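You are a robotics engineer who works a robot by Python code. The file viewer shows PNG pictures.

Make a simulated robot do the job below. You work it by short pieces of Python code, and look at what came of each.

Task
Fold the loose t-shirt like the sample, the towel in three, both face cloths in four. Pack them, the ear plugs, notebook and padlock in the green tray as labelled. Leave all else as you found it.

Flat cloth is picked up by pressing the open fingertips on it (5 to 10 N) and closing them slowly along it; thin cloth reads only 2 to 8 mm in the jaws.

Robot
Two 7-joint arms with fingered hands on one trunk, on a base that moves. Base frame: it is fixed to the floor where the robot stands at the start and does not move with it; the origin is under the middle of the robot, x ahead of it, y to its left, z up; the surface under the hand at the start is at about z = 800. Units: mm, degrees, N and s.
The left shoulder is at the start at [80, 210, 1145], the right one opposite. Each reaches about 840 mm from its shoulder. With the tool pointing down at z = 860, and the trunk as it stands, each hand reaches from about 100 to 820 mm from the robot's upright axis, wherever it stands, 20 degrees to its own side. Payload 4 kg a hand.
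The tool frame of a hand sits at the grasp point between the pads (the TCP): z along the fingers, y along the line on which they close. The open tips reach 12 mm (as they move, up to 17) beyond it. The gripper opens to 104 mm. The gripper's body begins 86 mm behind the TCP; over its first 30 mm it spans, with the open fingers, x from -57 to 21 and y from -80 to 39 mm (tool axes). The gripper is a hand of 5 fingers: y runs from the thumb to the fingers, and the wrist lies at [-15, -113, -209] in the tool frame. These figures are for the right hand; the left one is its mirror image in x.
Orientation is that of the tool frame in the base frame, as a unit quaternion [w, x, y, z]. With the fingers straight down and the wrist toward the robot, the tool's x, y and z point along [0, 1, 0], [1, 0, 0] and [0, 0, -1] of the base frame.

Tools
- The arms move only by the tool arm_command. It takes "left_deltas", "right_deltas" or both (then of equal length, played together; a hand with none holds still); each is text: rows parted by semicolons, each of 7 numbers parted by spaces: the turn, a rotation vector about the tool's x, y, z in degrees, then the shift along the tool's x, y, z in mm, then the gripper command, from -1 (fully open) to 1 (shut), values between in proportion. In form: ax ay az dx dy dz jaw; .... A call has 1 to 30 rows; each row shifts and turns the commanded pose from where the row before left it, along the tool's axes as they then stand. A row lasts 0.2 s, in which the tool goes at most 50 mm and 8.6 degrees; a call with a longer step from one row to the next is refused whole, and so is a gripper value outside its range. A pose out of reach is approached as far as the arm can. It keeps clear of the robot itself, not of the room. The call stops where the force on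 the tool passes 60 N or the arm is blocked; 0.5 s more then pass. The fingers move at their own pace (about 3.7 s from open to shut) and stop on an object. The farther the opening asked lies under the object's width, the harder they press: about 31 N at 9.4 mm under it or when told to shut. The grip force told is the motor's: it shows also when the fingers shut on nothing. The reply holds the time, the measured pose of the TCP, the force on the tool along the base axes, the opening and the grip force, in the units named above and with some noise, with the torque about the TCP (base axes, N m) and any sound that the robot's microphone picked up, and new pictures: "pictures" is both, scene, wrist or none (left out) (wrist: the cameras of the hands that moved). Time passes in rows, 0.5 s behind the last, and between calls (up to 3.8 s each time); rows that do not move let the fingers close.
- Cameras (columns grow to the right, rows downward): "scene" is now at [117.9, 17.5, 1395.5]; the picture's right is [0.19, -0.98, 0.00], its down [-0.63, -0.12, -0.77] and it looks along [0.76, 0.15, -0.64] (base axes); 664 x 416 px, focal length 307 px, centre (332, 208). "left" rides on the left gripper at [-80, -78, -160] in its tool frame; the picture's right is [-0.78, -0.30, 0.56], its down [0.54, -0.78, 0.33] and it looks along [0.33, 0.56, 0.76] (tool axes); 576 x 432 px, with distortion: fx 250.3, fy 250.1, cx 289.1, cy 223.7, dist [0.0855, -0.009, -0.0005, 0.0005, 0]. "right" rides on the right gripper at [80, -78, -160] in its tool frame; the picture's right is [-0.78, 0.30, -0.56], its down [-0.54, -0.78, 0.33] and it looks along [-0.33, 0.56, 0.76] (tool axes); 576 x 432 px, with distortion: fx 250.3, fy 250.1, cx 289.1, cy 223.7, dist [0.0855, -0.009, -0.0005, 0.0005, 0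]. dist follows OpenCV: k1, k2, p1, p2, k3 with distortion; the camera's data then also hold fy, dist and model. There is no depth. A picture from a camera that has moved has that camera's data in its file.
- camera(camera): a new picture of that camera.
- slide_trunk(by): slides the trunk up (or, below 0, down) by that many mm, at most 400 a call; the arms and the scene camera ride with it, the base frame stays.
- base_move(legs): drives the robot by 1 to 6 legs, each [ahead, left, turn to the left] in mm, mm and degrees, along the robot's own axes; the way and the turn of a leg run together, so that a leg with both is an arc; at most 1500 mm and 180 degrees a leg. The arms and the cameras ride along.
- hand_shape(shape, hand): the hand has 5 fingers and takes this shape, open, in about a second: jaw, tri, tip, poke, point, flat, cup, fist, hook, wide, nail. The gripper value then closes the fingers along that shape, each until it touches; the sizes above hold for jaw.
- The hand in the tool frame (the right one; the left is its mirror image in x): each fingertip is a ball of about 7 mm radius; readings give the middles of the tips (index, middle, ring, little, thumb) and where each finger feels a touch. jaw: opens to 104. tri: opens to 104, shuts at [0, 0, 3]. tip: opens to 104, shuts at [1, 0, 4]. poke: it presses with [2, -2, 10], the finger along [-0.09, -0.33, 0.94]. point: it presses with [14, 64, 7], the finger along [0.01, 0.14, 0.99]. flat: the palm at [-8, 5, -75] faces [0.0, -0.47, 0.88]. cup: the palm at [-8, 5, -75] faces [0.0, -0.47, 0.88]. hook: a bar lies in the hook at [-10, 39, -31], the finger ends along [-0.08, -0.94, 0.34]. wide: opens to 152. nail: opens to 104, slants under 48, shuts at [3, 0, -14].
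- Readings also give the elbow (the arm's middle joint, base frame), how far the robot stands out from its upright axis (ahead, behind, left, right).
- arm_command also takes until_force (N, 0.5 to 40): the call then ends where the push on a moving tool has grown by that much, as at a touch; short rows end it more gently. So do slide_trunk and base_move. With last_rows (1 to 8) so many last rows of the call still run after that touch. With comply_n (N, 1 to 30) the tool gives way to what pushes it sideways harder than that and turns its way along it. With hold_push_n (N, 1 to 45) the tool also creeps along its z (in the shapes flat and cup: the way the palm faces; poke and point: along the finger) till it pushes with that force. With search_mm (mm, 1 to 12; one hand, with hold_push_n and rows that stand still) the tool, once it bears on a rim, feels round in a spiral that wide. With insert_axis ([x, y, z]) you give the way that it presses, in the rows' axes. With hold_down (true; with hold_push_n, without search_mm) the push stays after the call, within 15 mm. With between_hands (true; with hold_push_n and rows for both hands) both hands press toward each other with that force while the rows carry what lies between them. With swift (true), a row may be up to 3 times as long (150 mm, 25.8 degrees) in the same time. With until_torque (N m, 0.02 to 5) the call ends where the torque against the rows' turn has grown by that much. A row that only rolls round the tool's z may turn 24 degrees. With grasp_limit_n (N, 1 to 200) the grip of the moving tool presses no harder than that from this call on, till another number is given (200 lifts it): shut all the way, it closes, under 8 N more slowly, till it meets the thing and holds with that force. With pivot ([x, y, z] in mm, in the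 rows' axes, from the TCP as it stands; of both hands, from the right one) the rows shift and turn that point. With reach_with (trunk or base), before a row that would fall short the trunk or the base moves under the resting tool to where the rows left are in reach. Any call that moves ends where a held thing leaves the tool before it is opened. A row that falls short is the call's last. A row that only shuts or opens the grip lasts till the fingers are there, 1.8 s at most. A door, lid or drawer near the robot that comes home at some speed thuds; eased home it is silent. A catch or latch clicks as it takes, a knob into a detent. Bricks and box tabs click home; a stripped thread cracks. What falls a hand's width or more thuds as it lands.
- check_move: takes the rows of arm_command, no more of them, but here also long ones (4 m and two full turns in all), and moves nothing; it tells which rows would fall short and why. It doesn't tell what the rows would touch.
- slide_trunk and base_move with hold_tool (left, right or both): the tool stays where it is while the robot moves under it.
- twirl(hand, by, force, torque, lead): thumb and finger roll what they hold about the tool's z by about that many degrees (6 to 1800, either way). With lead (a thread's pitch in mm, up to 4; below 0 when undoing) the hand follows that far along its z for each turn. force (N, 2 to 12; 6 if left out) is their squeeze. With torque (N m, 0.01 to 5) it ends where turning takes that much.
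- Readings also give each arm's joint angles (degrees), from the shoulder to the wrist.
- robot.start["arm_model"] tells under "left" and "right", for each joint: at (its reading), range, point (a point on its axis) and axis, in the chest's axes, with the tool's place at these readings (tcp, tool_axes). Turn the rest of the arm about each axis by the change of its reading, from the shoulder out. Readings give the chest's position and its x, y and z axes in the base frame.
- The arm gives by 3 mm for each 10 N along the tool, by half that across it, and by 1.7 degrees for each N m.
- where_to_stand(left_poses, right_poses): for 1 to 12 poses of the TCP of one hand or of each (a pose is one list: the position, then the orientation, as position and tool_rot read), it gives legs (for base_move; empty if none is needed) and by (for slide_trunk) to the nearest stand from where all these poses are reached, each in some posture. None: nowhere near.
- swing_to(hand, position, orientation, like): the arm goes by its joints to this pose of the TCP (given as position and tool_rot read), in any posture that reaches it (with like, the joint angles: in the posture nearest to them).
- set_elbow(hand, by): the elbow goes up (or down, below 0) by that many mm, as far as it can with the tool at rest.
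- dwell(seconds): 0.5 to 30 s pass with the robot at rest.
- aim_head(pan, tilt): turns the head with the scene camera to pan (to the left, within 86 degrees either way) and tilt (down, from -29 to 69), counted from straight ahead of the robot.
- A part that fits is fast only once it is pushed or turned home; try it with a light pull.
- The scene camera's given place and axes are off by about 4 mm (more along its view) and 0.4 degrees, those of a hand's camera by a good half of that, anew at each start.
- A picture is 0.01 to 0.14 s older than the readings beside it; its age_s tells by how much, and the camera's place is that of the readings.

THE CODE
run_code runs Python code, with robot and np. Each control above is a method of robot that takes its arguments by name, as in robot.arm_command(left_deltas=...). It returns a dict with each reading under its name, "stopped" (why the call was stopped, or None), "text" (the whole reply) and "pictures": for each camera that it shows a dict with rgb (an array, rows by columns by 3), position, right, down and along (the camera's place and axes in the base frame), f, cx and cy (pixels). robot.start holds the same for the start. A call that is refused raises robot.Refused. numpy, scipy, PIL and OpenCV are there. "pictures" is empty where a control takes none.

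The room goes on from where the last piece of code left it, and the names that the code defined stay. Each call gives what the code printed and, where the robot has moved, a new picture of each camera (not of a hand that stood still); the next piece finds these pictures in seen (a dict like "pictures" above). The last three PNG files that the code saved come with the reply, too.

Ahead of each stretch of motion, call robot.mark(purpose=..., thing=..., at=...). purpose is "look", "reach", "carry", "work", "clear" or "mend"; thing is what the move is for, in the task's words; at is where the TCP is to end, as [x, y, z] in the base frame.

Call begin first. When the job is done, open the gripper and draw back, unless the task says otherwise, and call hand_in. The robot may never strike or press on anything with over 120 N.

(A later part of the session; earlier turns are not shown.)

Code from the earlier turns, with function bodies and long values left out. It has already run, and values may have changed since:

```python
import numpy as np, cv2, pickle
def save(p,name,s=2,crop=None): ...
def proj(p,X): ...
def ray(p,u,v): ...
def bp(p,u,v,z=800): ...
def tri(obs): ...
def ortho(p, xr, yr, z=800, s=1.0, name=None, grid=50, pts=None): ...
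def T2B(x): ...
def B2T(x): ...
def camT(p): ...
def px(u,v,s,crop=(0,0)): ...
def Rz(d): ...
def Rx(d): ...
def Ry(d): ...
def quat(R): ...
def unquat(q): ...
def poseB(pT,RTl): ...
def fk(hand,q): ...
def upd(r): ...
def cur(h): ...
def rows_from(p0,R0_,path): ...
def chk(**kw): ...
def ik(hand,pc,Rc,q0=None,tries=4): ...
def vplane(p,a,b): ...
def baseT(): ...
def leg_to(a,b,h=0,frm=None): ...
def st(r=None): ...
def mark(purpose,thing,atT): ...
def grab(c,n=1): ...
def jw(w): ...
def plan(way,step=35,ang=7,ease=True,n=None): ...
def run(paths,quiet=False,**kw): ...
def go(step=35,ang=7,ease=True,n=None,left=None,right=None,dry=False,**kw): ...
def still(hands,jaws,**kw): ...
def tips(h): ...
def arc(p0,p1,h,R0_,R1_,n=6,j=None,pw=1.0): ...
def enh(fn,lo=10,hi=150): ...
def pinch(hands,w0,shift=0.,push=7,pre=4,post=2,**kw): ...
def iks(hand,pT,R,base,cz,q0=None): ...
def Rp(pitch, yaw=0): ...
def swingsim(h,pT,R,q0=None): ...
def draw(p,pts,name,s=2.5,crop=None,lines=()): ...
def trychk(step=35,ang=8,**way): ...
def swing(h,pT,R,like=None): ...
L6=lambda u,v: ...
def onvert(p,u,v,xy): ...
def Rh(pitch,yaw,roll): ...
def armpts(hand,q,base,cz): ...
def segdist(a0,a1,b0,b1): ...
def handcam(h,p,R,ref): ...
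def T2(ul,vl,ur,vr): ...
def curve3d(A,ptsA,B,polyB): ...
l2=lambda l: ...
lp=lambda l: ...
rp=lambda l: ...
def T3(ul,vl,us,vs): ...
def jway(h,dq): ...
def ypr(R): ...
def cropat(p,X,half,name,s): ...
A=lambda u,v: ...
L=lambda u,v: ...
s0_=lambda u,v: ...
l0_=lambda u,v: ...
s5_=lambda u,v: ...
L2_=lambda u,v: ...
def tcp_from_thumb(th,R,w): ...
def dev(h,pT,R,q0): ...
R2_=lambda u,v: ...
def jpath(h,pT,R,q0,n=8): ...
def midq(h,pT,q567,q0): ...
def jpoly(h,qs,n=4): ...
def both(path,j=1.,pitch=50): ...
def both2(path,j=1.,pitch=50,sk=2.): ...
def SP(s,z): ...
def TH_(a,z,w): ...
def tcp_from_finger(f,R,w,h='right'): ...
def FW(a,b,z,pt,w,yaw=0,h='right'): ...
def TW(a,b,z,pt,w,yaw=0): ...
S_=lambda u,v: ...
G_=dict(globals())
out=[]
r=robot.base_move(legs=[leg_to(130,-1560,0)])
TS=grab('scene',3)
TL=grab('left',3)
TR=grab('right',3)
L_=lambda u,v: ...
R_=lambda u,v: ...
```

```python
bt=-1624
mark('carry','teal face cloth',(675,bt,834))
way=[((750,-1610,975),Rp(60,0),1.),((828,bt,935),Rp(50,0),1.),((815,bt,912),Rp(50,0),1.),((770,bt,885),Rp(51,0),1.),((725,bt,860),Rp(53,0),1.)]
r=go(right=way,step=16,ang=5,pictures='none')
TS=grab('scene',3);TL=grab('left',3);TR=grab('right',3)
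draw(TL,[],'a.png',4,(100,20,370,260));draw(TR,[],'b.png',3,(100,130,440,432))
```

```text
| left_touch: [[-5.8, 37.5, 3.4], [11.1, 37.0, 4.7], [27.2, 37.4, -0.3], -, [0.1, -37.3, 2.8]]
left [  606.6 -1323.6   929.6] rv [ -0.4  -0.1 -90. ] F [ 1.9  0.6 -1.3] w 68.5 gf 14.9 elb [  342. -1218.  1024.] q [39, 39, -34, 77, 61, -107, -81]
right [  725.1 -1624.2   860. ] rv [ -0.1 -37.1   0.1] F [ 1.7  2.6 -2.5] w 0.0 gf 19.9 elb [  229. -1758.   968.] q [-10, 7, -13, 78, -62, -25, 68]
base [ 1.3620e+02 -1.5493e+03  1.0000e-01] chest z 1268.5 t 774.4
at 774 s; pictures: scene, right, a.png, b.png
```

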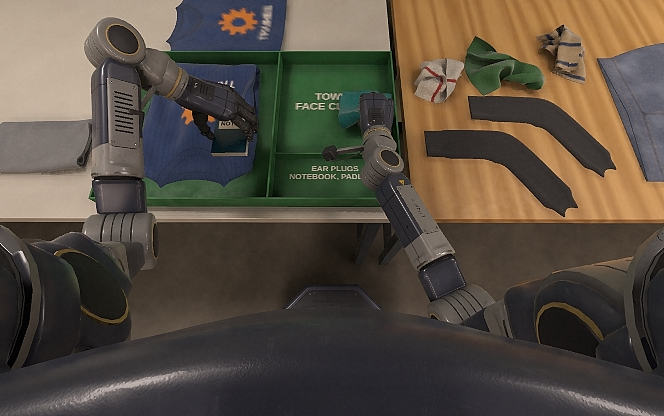

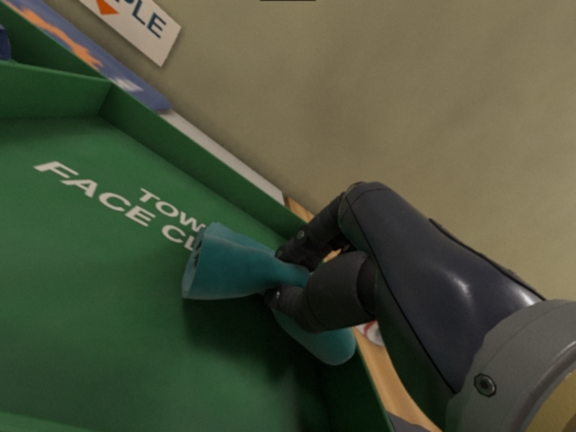

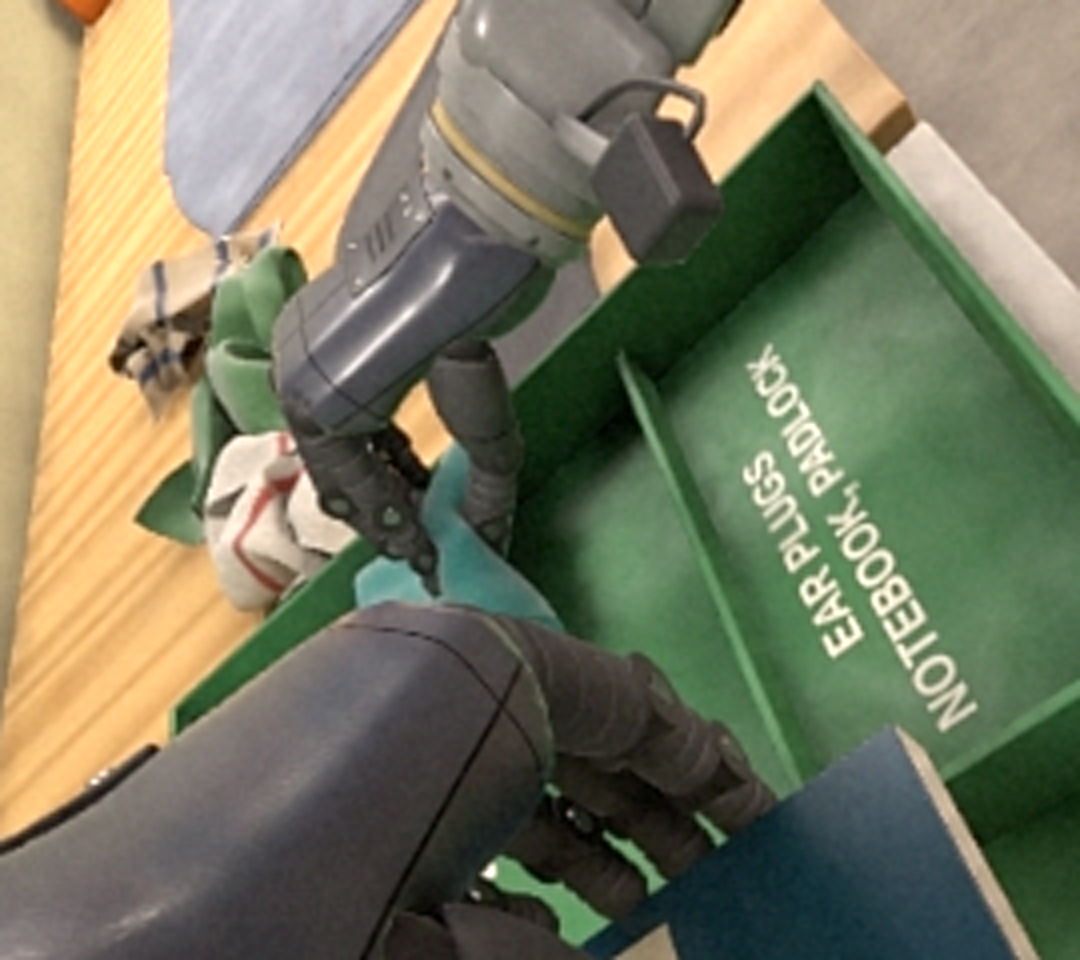

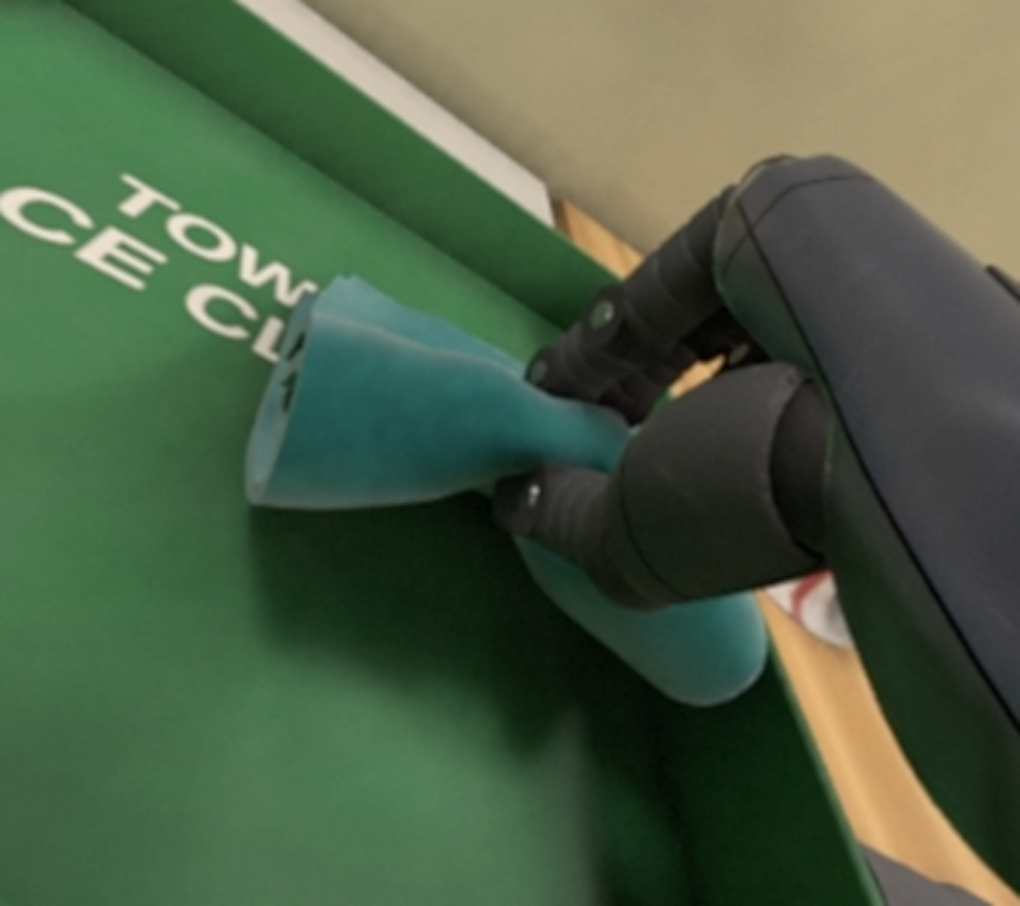

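```python
r=go(right=[((695,bt,845),Rp(55,0),1.),((672,bt,835),Rp(57,0),1.)],step=10,ang=5,pictures='none')
print(tips('right'))
TS=grab('scene',3);TL=grab('left',3);TR=grab('right',3)
draw(TL,[],'a.png',6,(170,70,330,210));draw(TR,[],'b.png',3,(100,130,440,432));ortho(TS,(560,960),(-1740,-1380),815,2.5,'o.png')
```

```text
| left_touch: [[-5.7, 36.5, 3.6], [10.5, 37.4, 3.7], [26.8, 37.6, -0.2], -, [-0.1, -37.3, 2.9]]
left [  606.6 -1323.7   929.7] rv [ -0.4  -0.1 -90. ] F [ 1.9  0.7 -1.3] w 68.5 gf 15.7 elb [  343. -1218.  1024.] q [39, 39, -34, 77, 61, -107, -81]
right [  671.7 -1623.6   835.2] rv [  0.2 -33.3  -0. ] F [ 2.4  2.4 -2.9] w 0.0 gf 20.2 elb [  188. -1766.   969.] q [-11, -1, -14, 84, -61, -27, 67]
base [ 1.3620e+02 -1.5493e+03  1.0000e-01] chest z 1268.6 t 776.2
[[  676.6 -1615.7   833.8]
 [  677.9 -1635.1   832.5]
 [  672.1 -1651.6   835.2]
 [  666.8 -1667.1   846.1]
 [  659.4 -1623.3   822.8]]
at 776 s; pictures: scene, right, a.png, b.png, o.png
```

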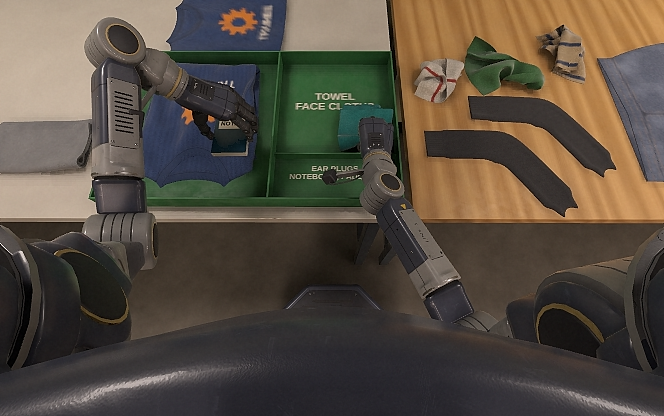

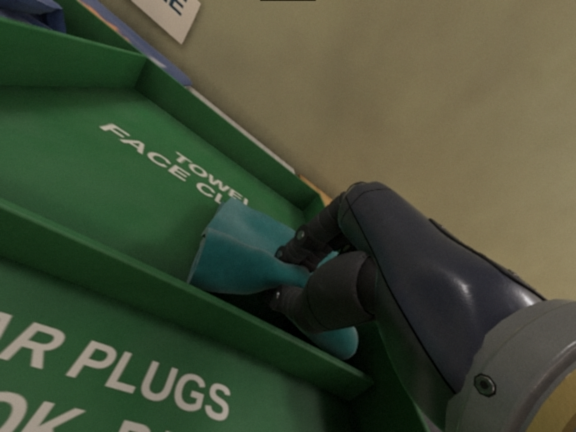

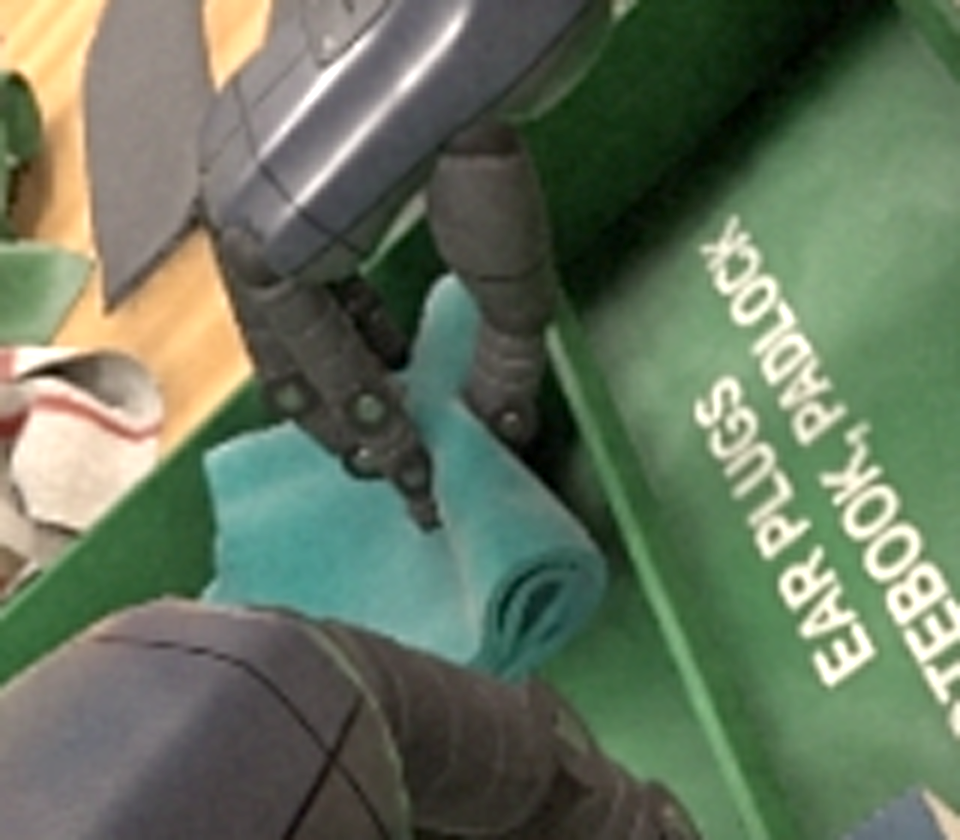

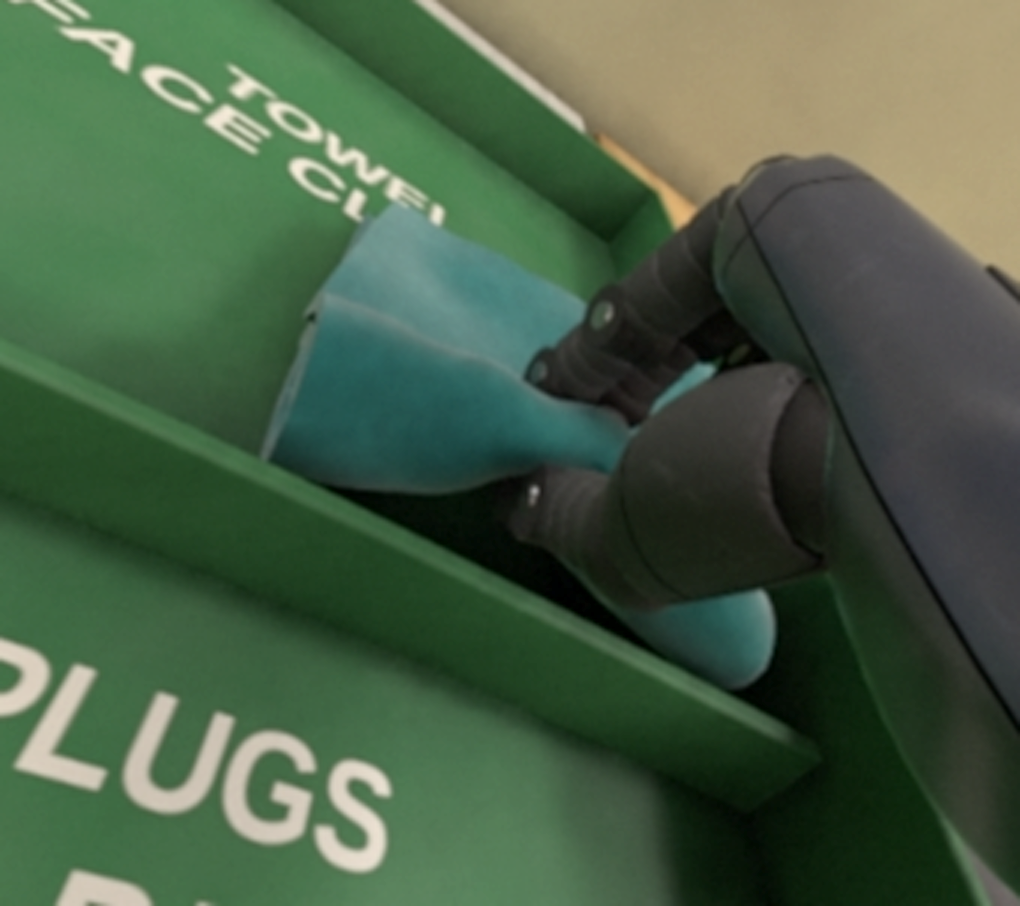

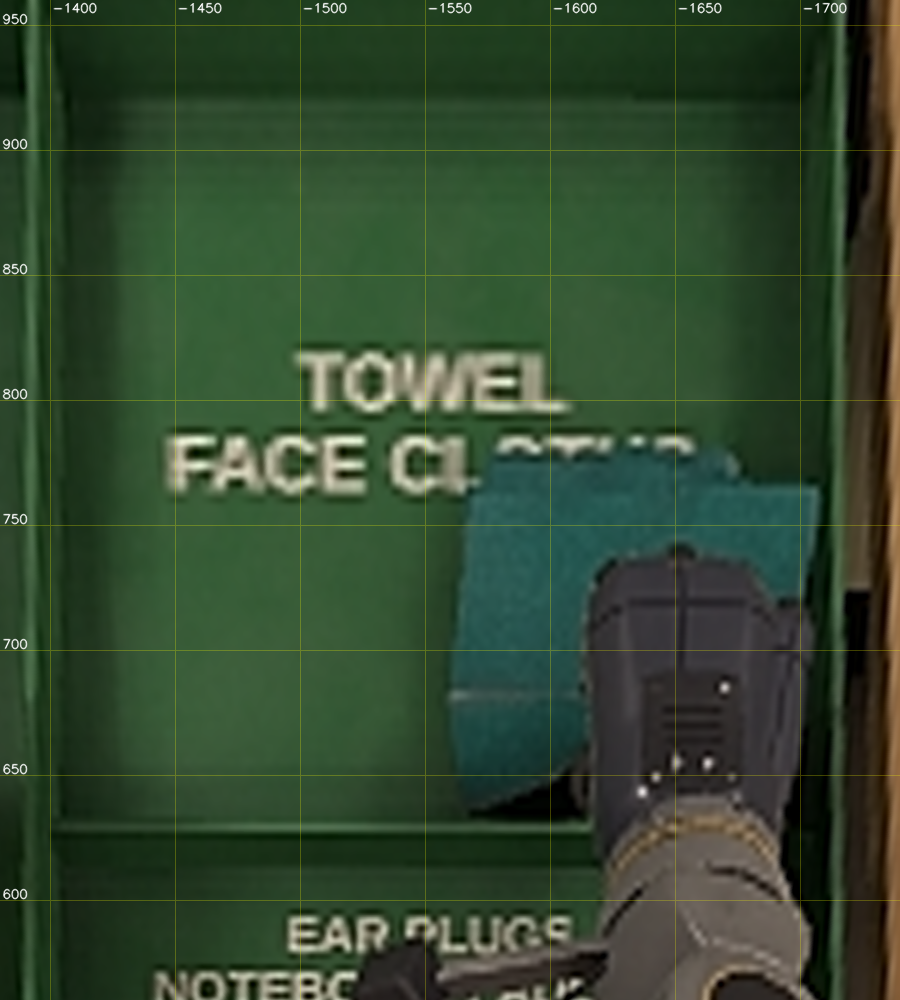

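```python
TS=grab('scene',8);TL=grab('left',6)
draw(TS,[],'c.png',14,(332,95,404,160));draw(TL,[],'a.png',14,(195,130,265,195))
```

```text
at 776 s; pictures: c.png, a.png
```

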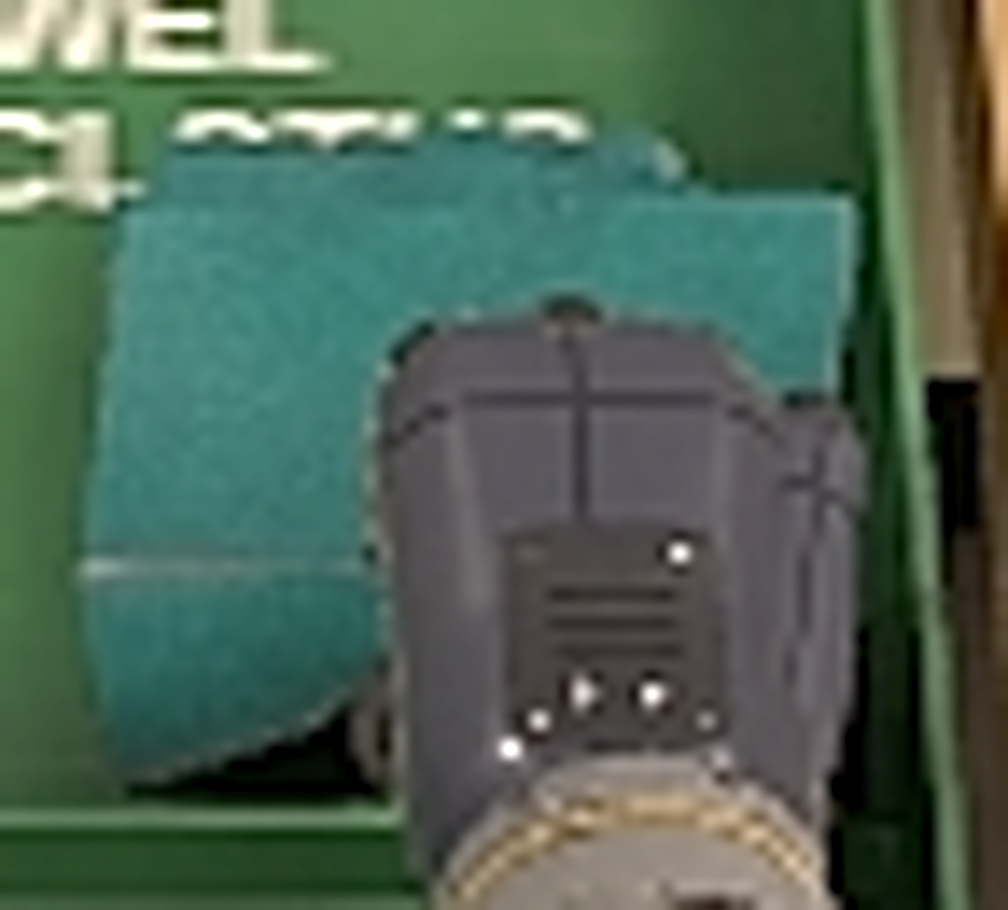

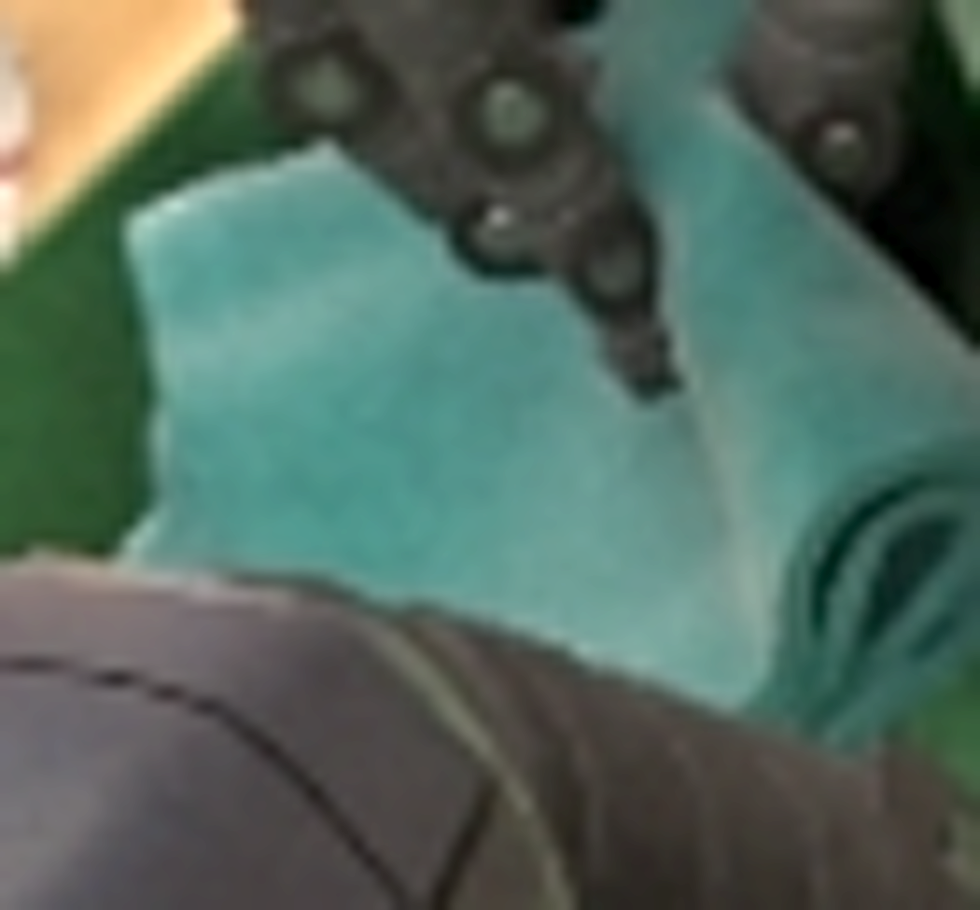

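```python
S_=lambda u,v:(TS,*px(u,v,14,(332,95)));L_=lambda u,v:(TL,*px(u,v,14,(195,130)))
print('top corner',tri([S_(860,200),L_(125,215)]))
print('notch',tri([S_(685,190),L_(160,510)]))
print('lower',tri([S_(655,135),L_(115,555)]))
print('fold left',tri([S_(120,785),(TL,*px(605,585,6,(170,70)))]))
```

```text
top corner (array([  741.2, -1700.9,   849.3]), array([3.6, 3.6]))
notch (array([  762.2, -1673.4,   828.4]), array([4.9, 4.9]))
lower (array([  770.3, -1667.7,   832.1]), array([3.7, 3.7]))
fold left (array([  639.4, -1567. ,   813.9]), array([2.5, 2.5]))
at 776 s; pictures: none, as the robot has not moved
```

```python
mark('mend','teal face cloth',(790,-1615,945))
way=[((695,bt+2,868),Rp(62,0),1.),((745,bt+6,915),Rp(80,0),1.),((790,-1615,945),Rp(98,0),1.)]
r=go(right=way,step=16,ang=6,pictures='none')
robot.dwell(seconds=1.0)
TS=grab('scene',3);TL=grab('left',3);TR=grab('right',3)
draw(TL,[],'a.png',5,(80,30,290,230));draw(TR,[],'b.png',4,(130,170,400,400))
```

```text
| left_touch: [[-5.8, 36.5, 3.7], [11.1, 37.0, 4.0], [27.1, 37.6, -0.2], -, [0.3, -37.3, 3.2]]
left [  606.6 -1323.5   929.7] rv [ -0.4  -0.1 -90. ] F [ 1.9  0.5 -1.1] w 68.5 gf 15.1 elb [  342. -1218.  1024.] q [39, 38, -34, 77, 61, -107, -81]
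right [  791.5 -1615.3   944.3] rv [-0.1  8.1  0.2] F [ 1.1  2.8 -1.6] w 0.0 gf 19.7 elb [  435. -1719.  1069.] q [-10, 52, -9, 54, -2, -78, 17]
base [ 1.3620e+02 -1.5493e+03  1.0000e-01] chest z 1268.5 t 779.1
at 781 s; pictures: scene, right, a.png, b.png
```

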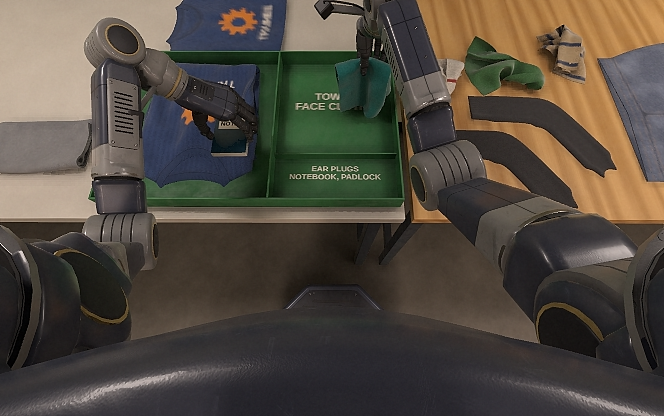

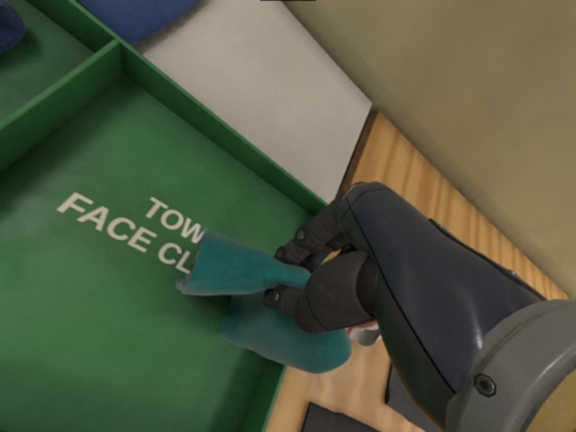

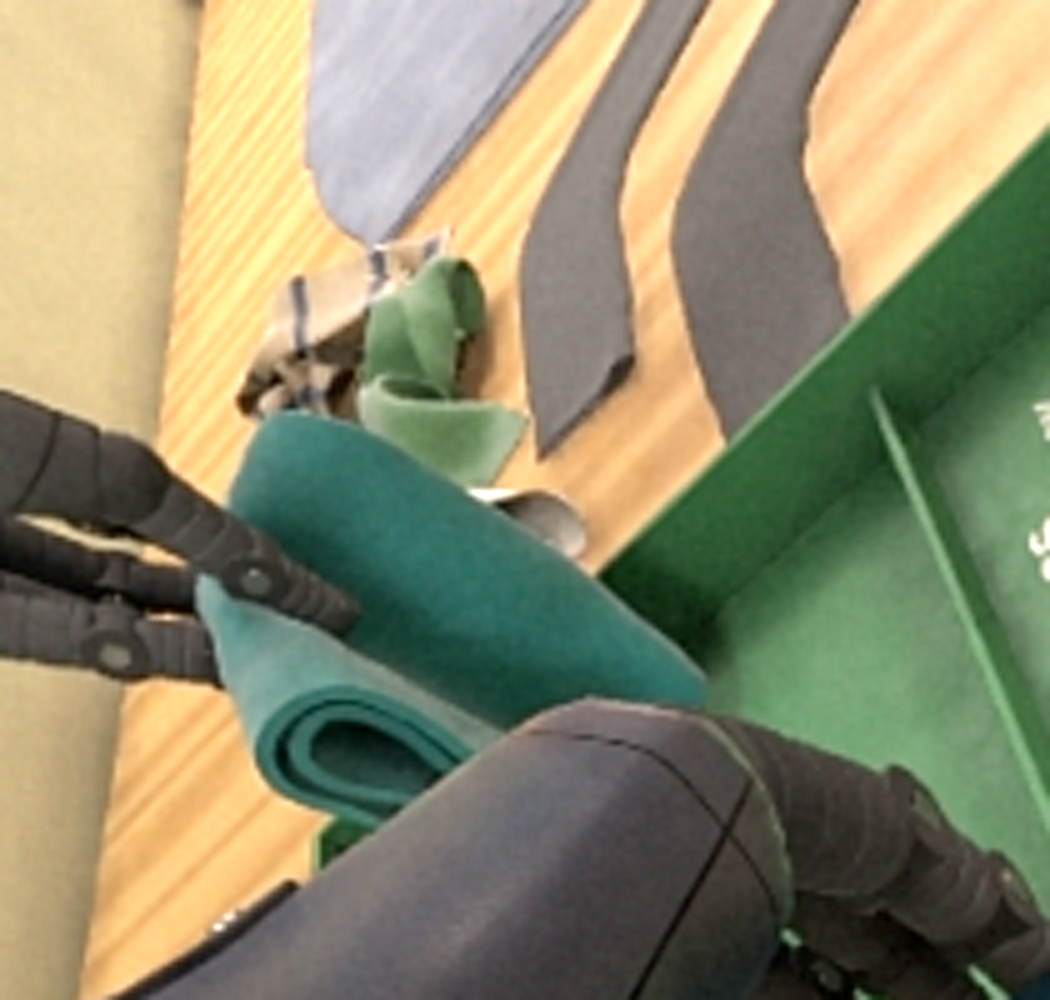

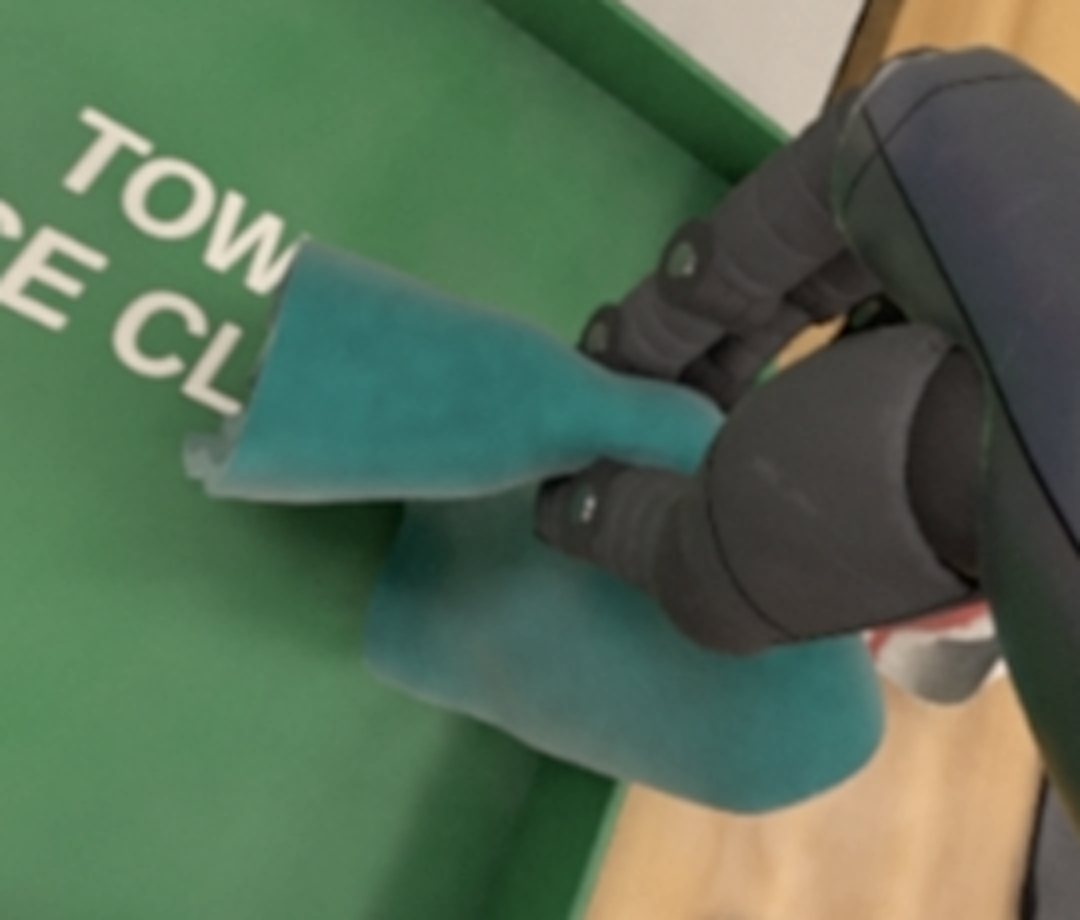

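```python
draw(TS,[],'c.png',14,(328,50,400,125))
```

```text
at 781 s; pictures: c.png
```

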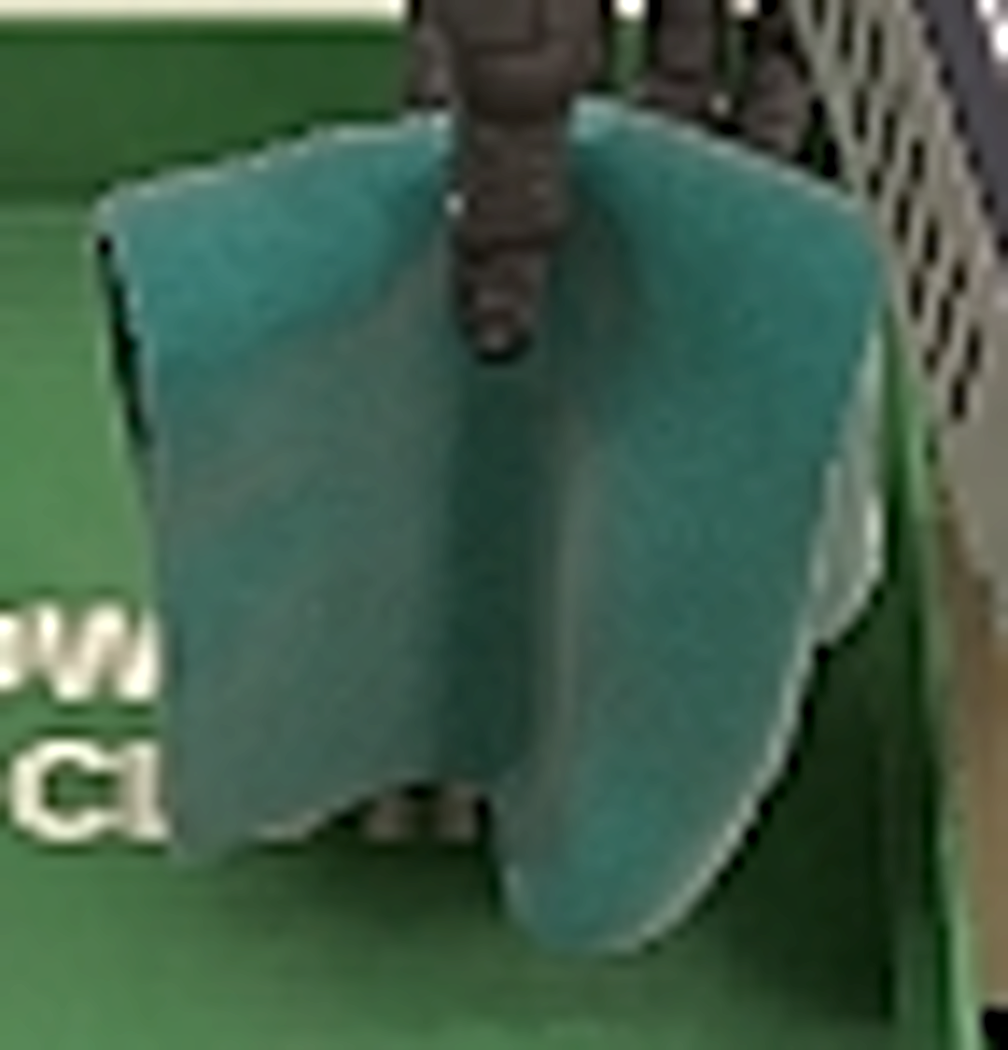

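```python
S_=lambda u,v:(TS,*px(u,v,14,(328,50)));L_=lambda u,v:(TL,*px(u,v,5,(80,30)));R_=lambda u,v:(TR,*px(u,v,4,(130,170)))
print('spine wing',tri([S_(570,950),R_(368,665)]),tri([S_(590,950),L_(705,700)]))
print('left wing',tri([S_(180,860),R_(208,492)]))
print('valley',tri([S_(470,790),R_(405,505)]))
print('top half spine',[bp(*S_(880,570),z).round() for z in (850,870)])
print(cur('right')[0])
```

```text
spine wing (array([  733.2, -1638.6,   818.7]), array([2.5, 2.5])) (array([  737. , -1644.7,   820.4]), array([3.2, 3.2]))
left wing (array([  753. , -1571.5,   822.2]), array([3.4, 3.4]))
valley (array([  772.5, -1624.4,   817.4]), array([0.6, 0.6]))
top half spine [array([  795., -1698.,   850.]), array([  777., -1693.,   870.])]
[  791.51804622 -1615.29833545   944.3       ]
at 781 s; pictures: none, as the robot has not moved
```

```python
mark('mend','teal face cloth',(672,-1618,835))
way=[((838,-1626,944),Rp(88,28),1.),((825,-1626,932),Rp(87,28),1.),((795,-1622,922),Rp(83,27),1.),((762,-1618,908),Rp(75,18),1.),((730,-1616,884),Rp(64,7),1.)]
r=go(right=way,step=12,ang=5,pictures='none')
TS=grab('scene',3);TL=grab('left',3);TR=grab('right',3)
draw(TL,[],'a.png',5,(120,50,330,230));draw(TR,[],'b.png',4,(130,170,400,400));draw(TS,[],'c.png',10,(320,65,410,155))
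```

```text
| left_touch: [[-6.0, 37.3, 4.6], [11.1, 36.9, 4.2], [27.8, 35.7, 0.1], -, [-0.2, -37.1, 3.0]]
left [  606.5 -1323.6   929.7] rv [ -0.4  -0.1 -90. ] F [ 1.8  0.5 -1.4] w 68.5 gf 15.0 elb [  342. -1218.  1024.] q [39, 39, -34, 77, 61, -107, -81]
right [  729.4 -1615.7   884.5] rv [  1.7 -25.6   6.7] F [ 1.1  1.8 -2.7] w 0.0 gf 19.9 elb [  256. -1746.   971.] q [-15, 12, -3, 84, -16, -35, 19]
base [ 1.3620e+02 -1.5493e+03  1.0000e-01] chest z 1268.5 t 784.7
at 785 s; pictures: scene, right, a.png, b.png, c.png
```

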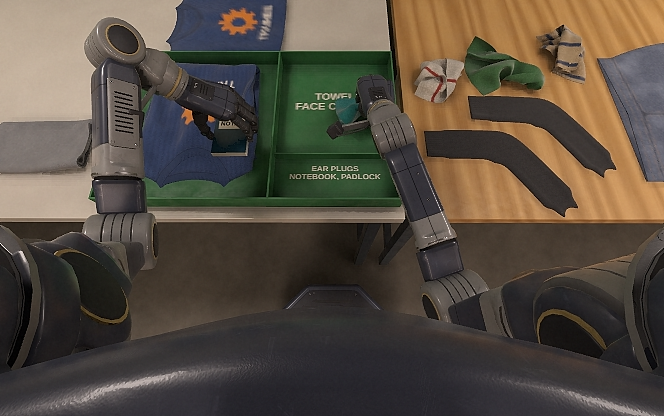

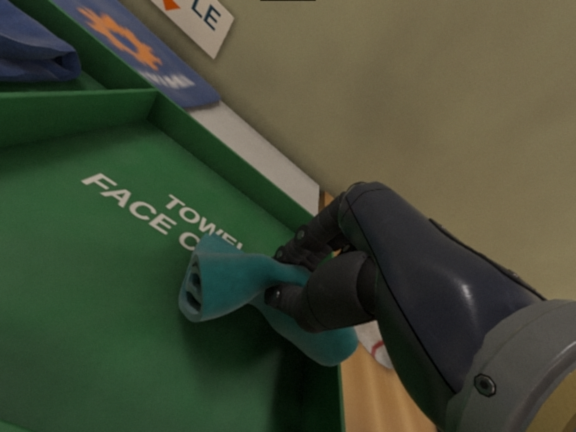

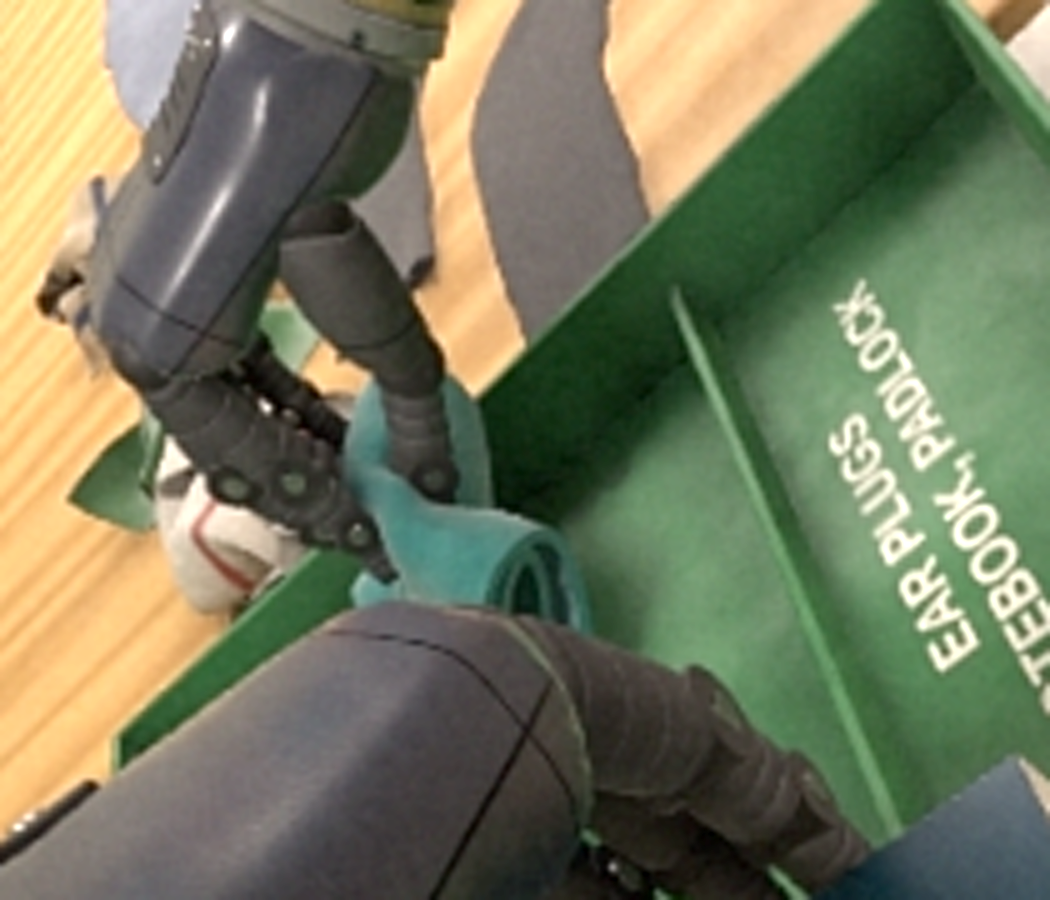

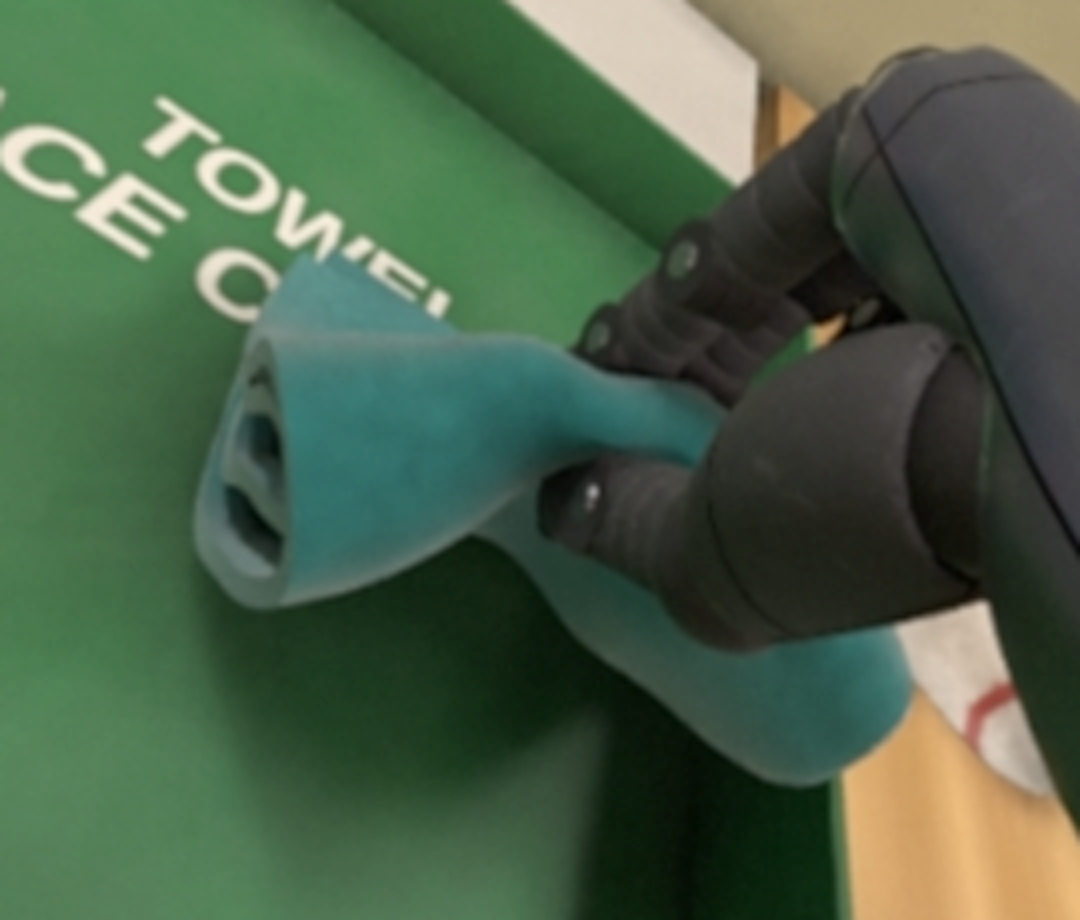

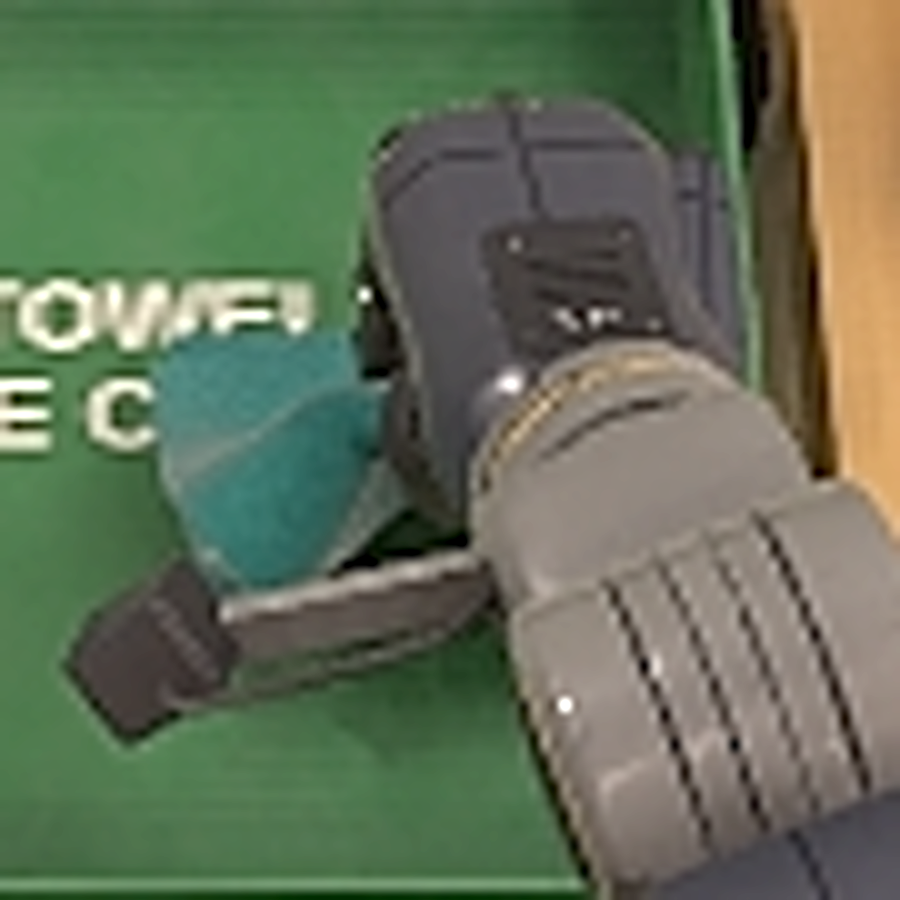

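```python
bt=-1620
r=go(right=[((700,-1618,855),Rp(58,1),1.),((672,bt,835),Rp(57,0),1.)],step=10,ang=5,pictures='none')
TS=grab('scene',6);TL=grab('left',4);TR=grab('right',3)
draw(TL,[],'a.png',6,(170,70,330,210));draw(TS,[],'c.png',12,(328,90,408,165));ortho(TS,(560,960),(-1740,-1380),815,2.5,'o.png')
```

```text
| left_touch: [[-5.8, 36.8, 4.4], [11.5, 37.2, 3.7], [26.9, 37.4, -0.6], -, [-0.4, -37.1, 3.2]]
left [  606.5 -1323.7   929.7] rv [ -0.4  -0.1 -90. ] F [ 1.7  0.4 -1.3] w 68.5 gf 15.2 elb [  343. -1218.  1024.] q [39, 39, -34, 77, 61, -107, -81]
right [  672.1 -1619.9   834.8] rv [  0.1 -32.9   0. ] F [ 2.9  3.2 -2. ] w 0.0 gf 20.5 elb [  191. -1766.   969.] q [-23, -1, -2, 83, -61, -28, 67]
base [ 1.3620e+02 -1.5493e+03  1.0000e-01] chest z 1268.6 t 786.9
at 787 s; pictures: scene, right, a.png, c.png, o.png
```

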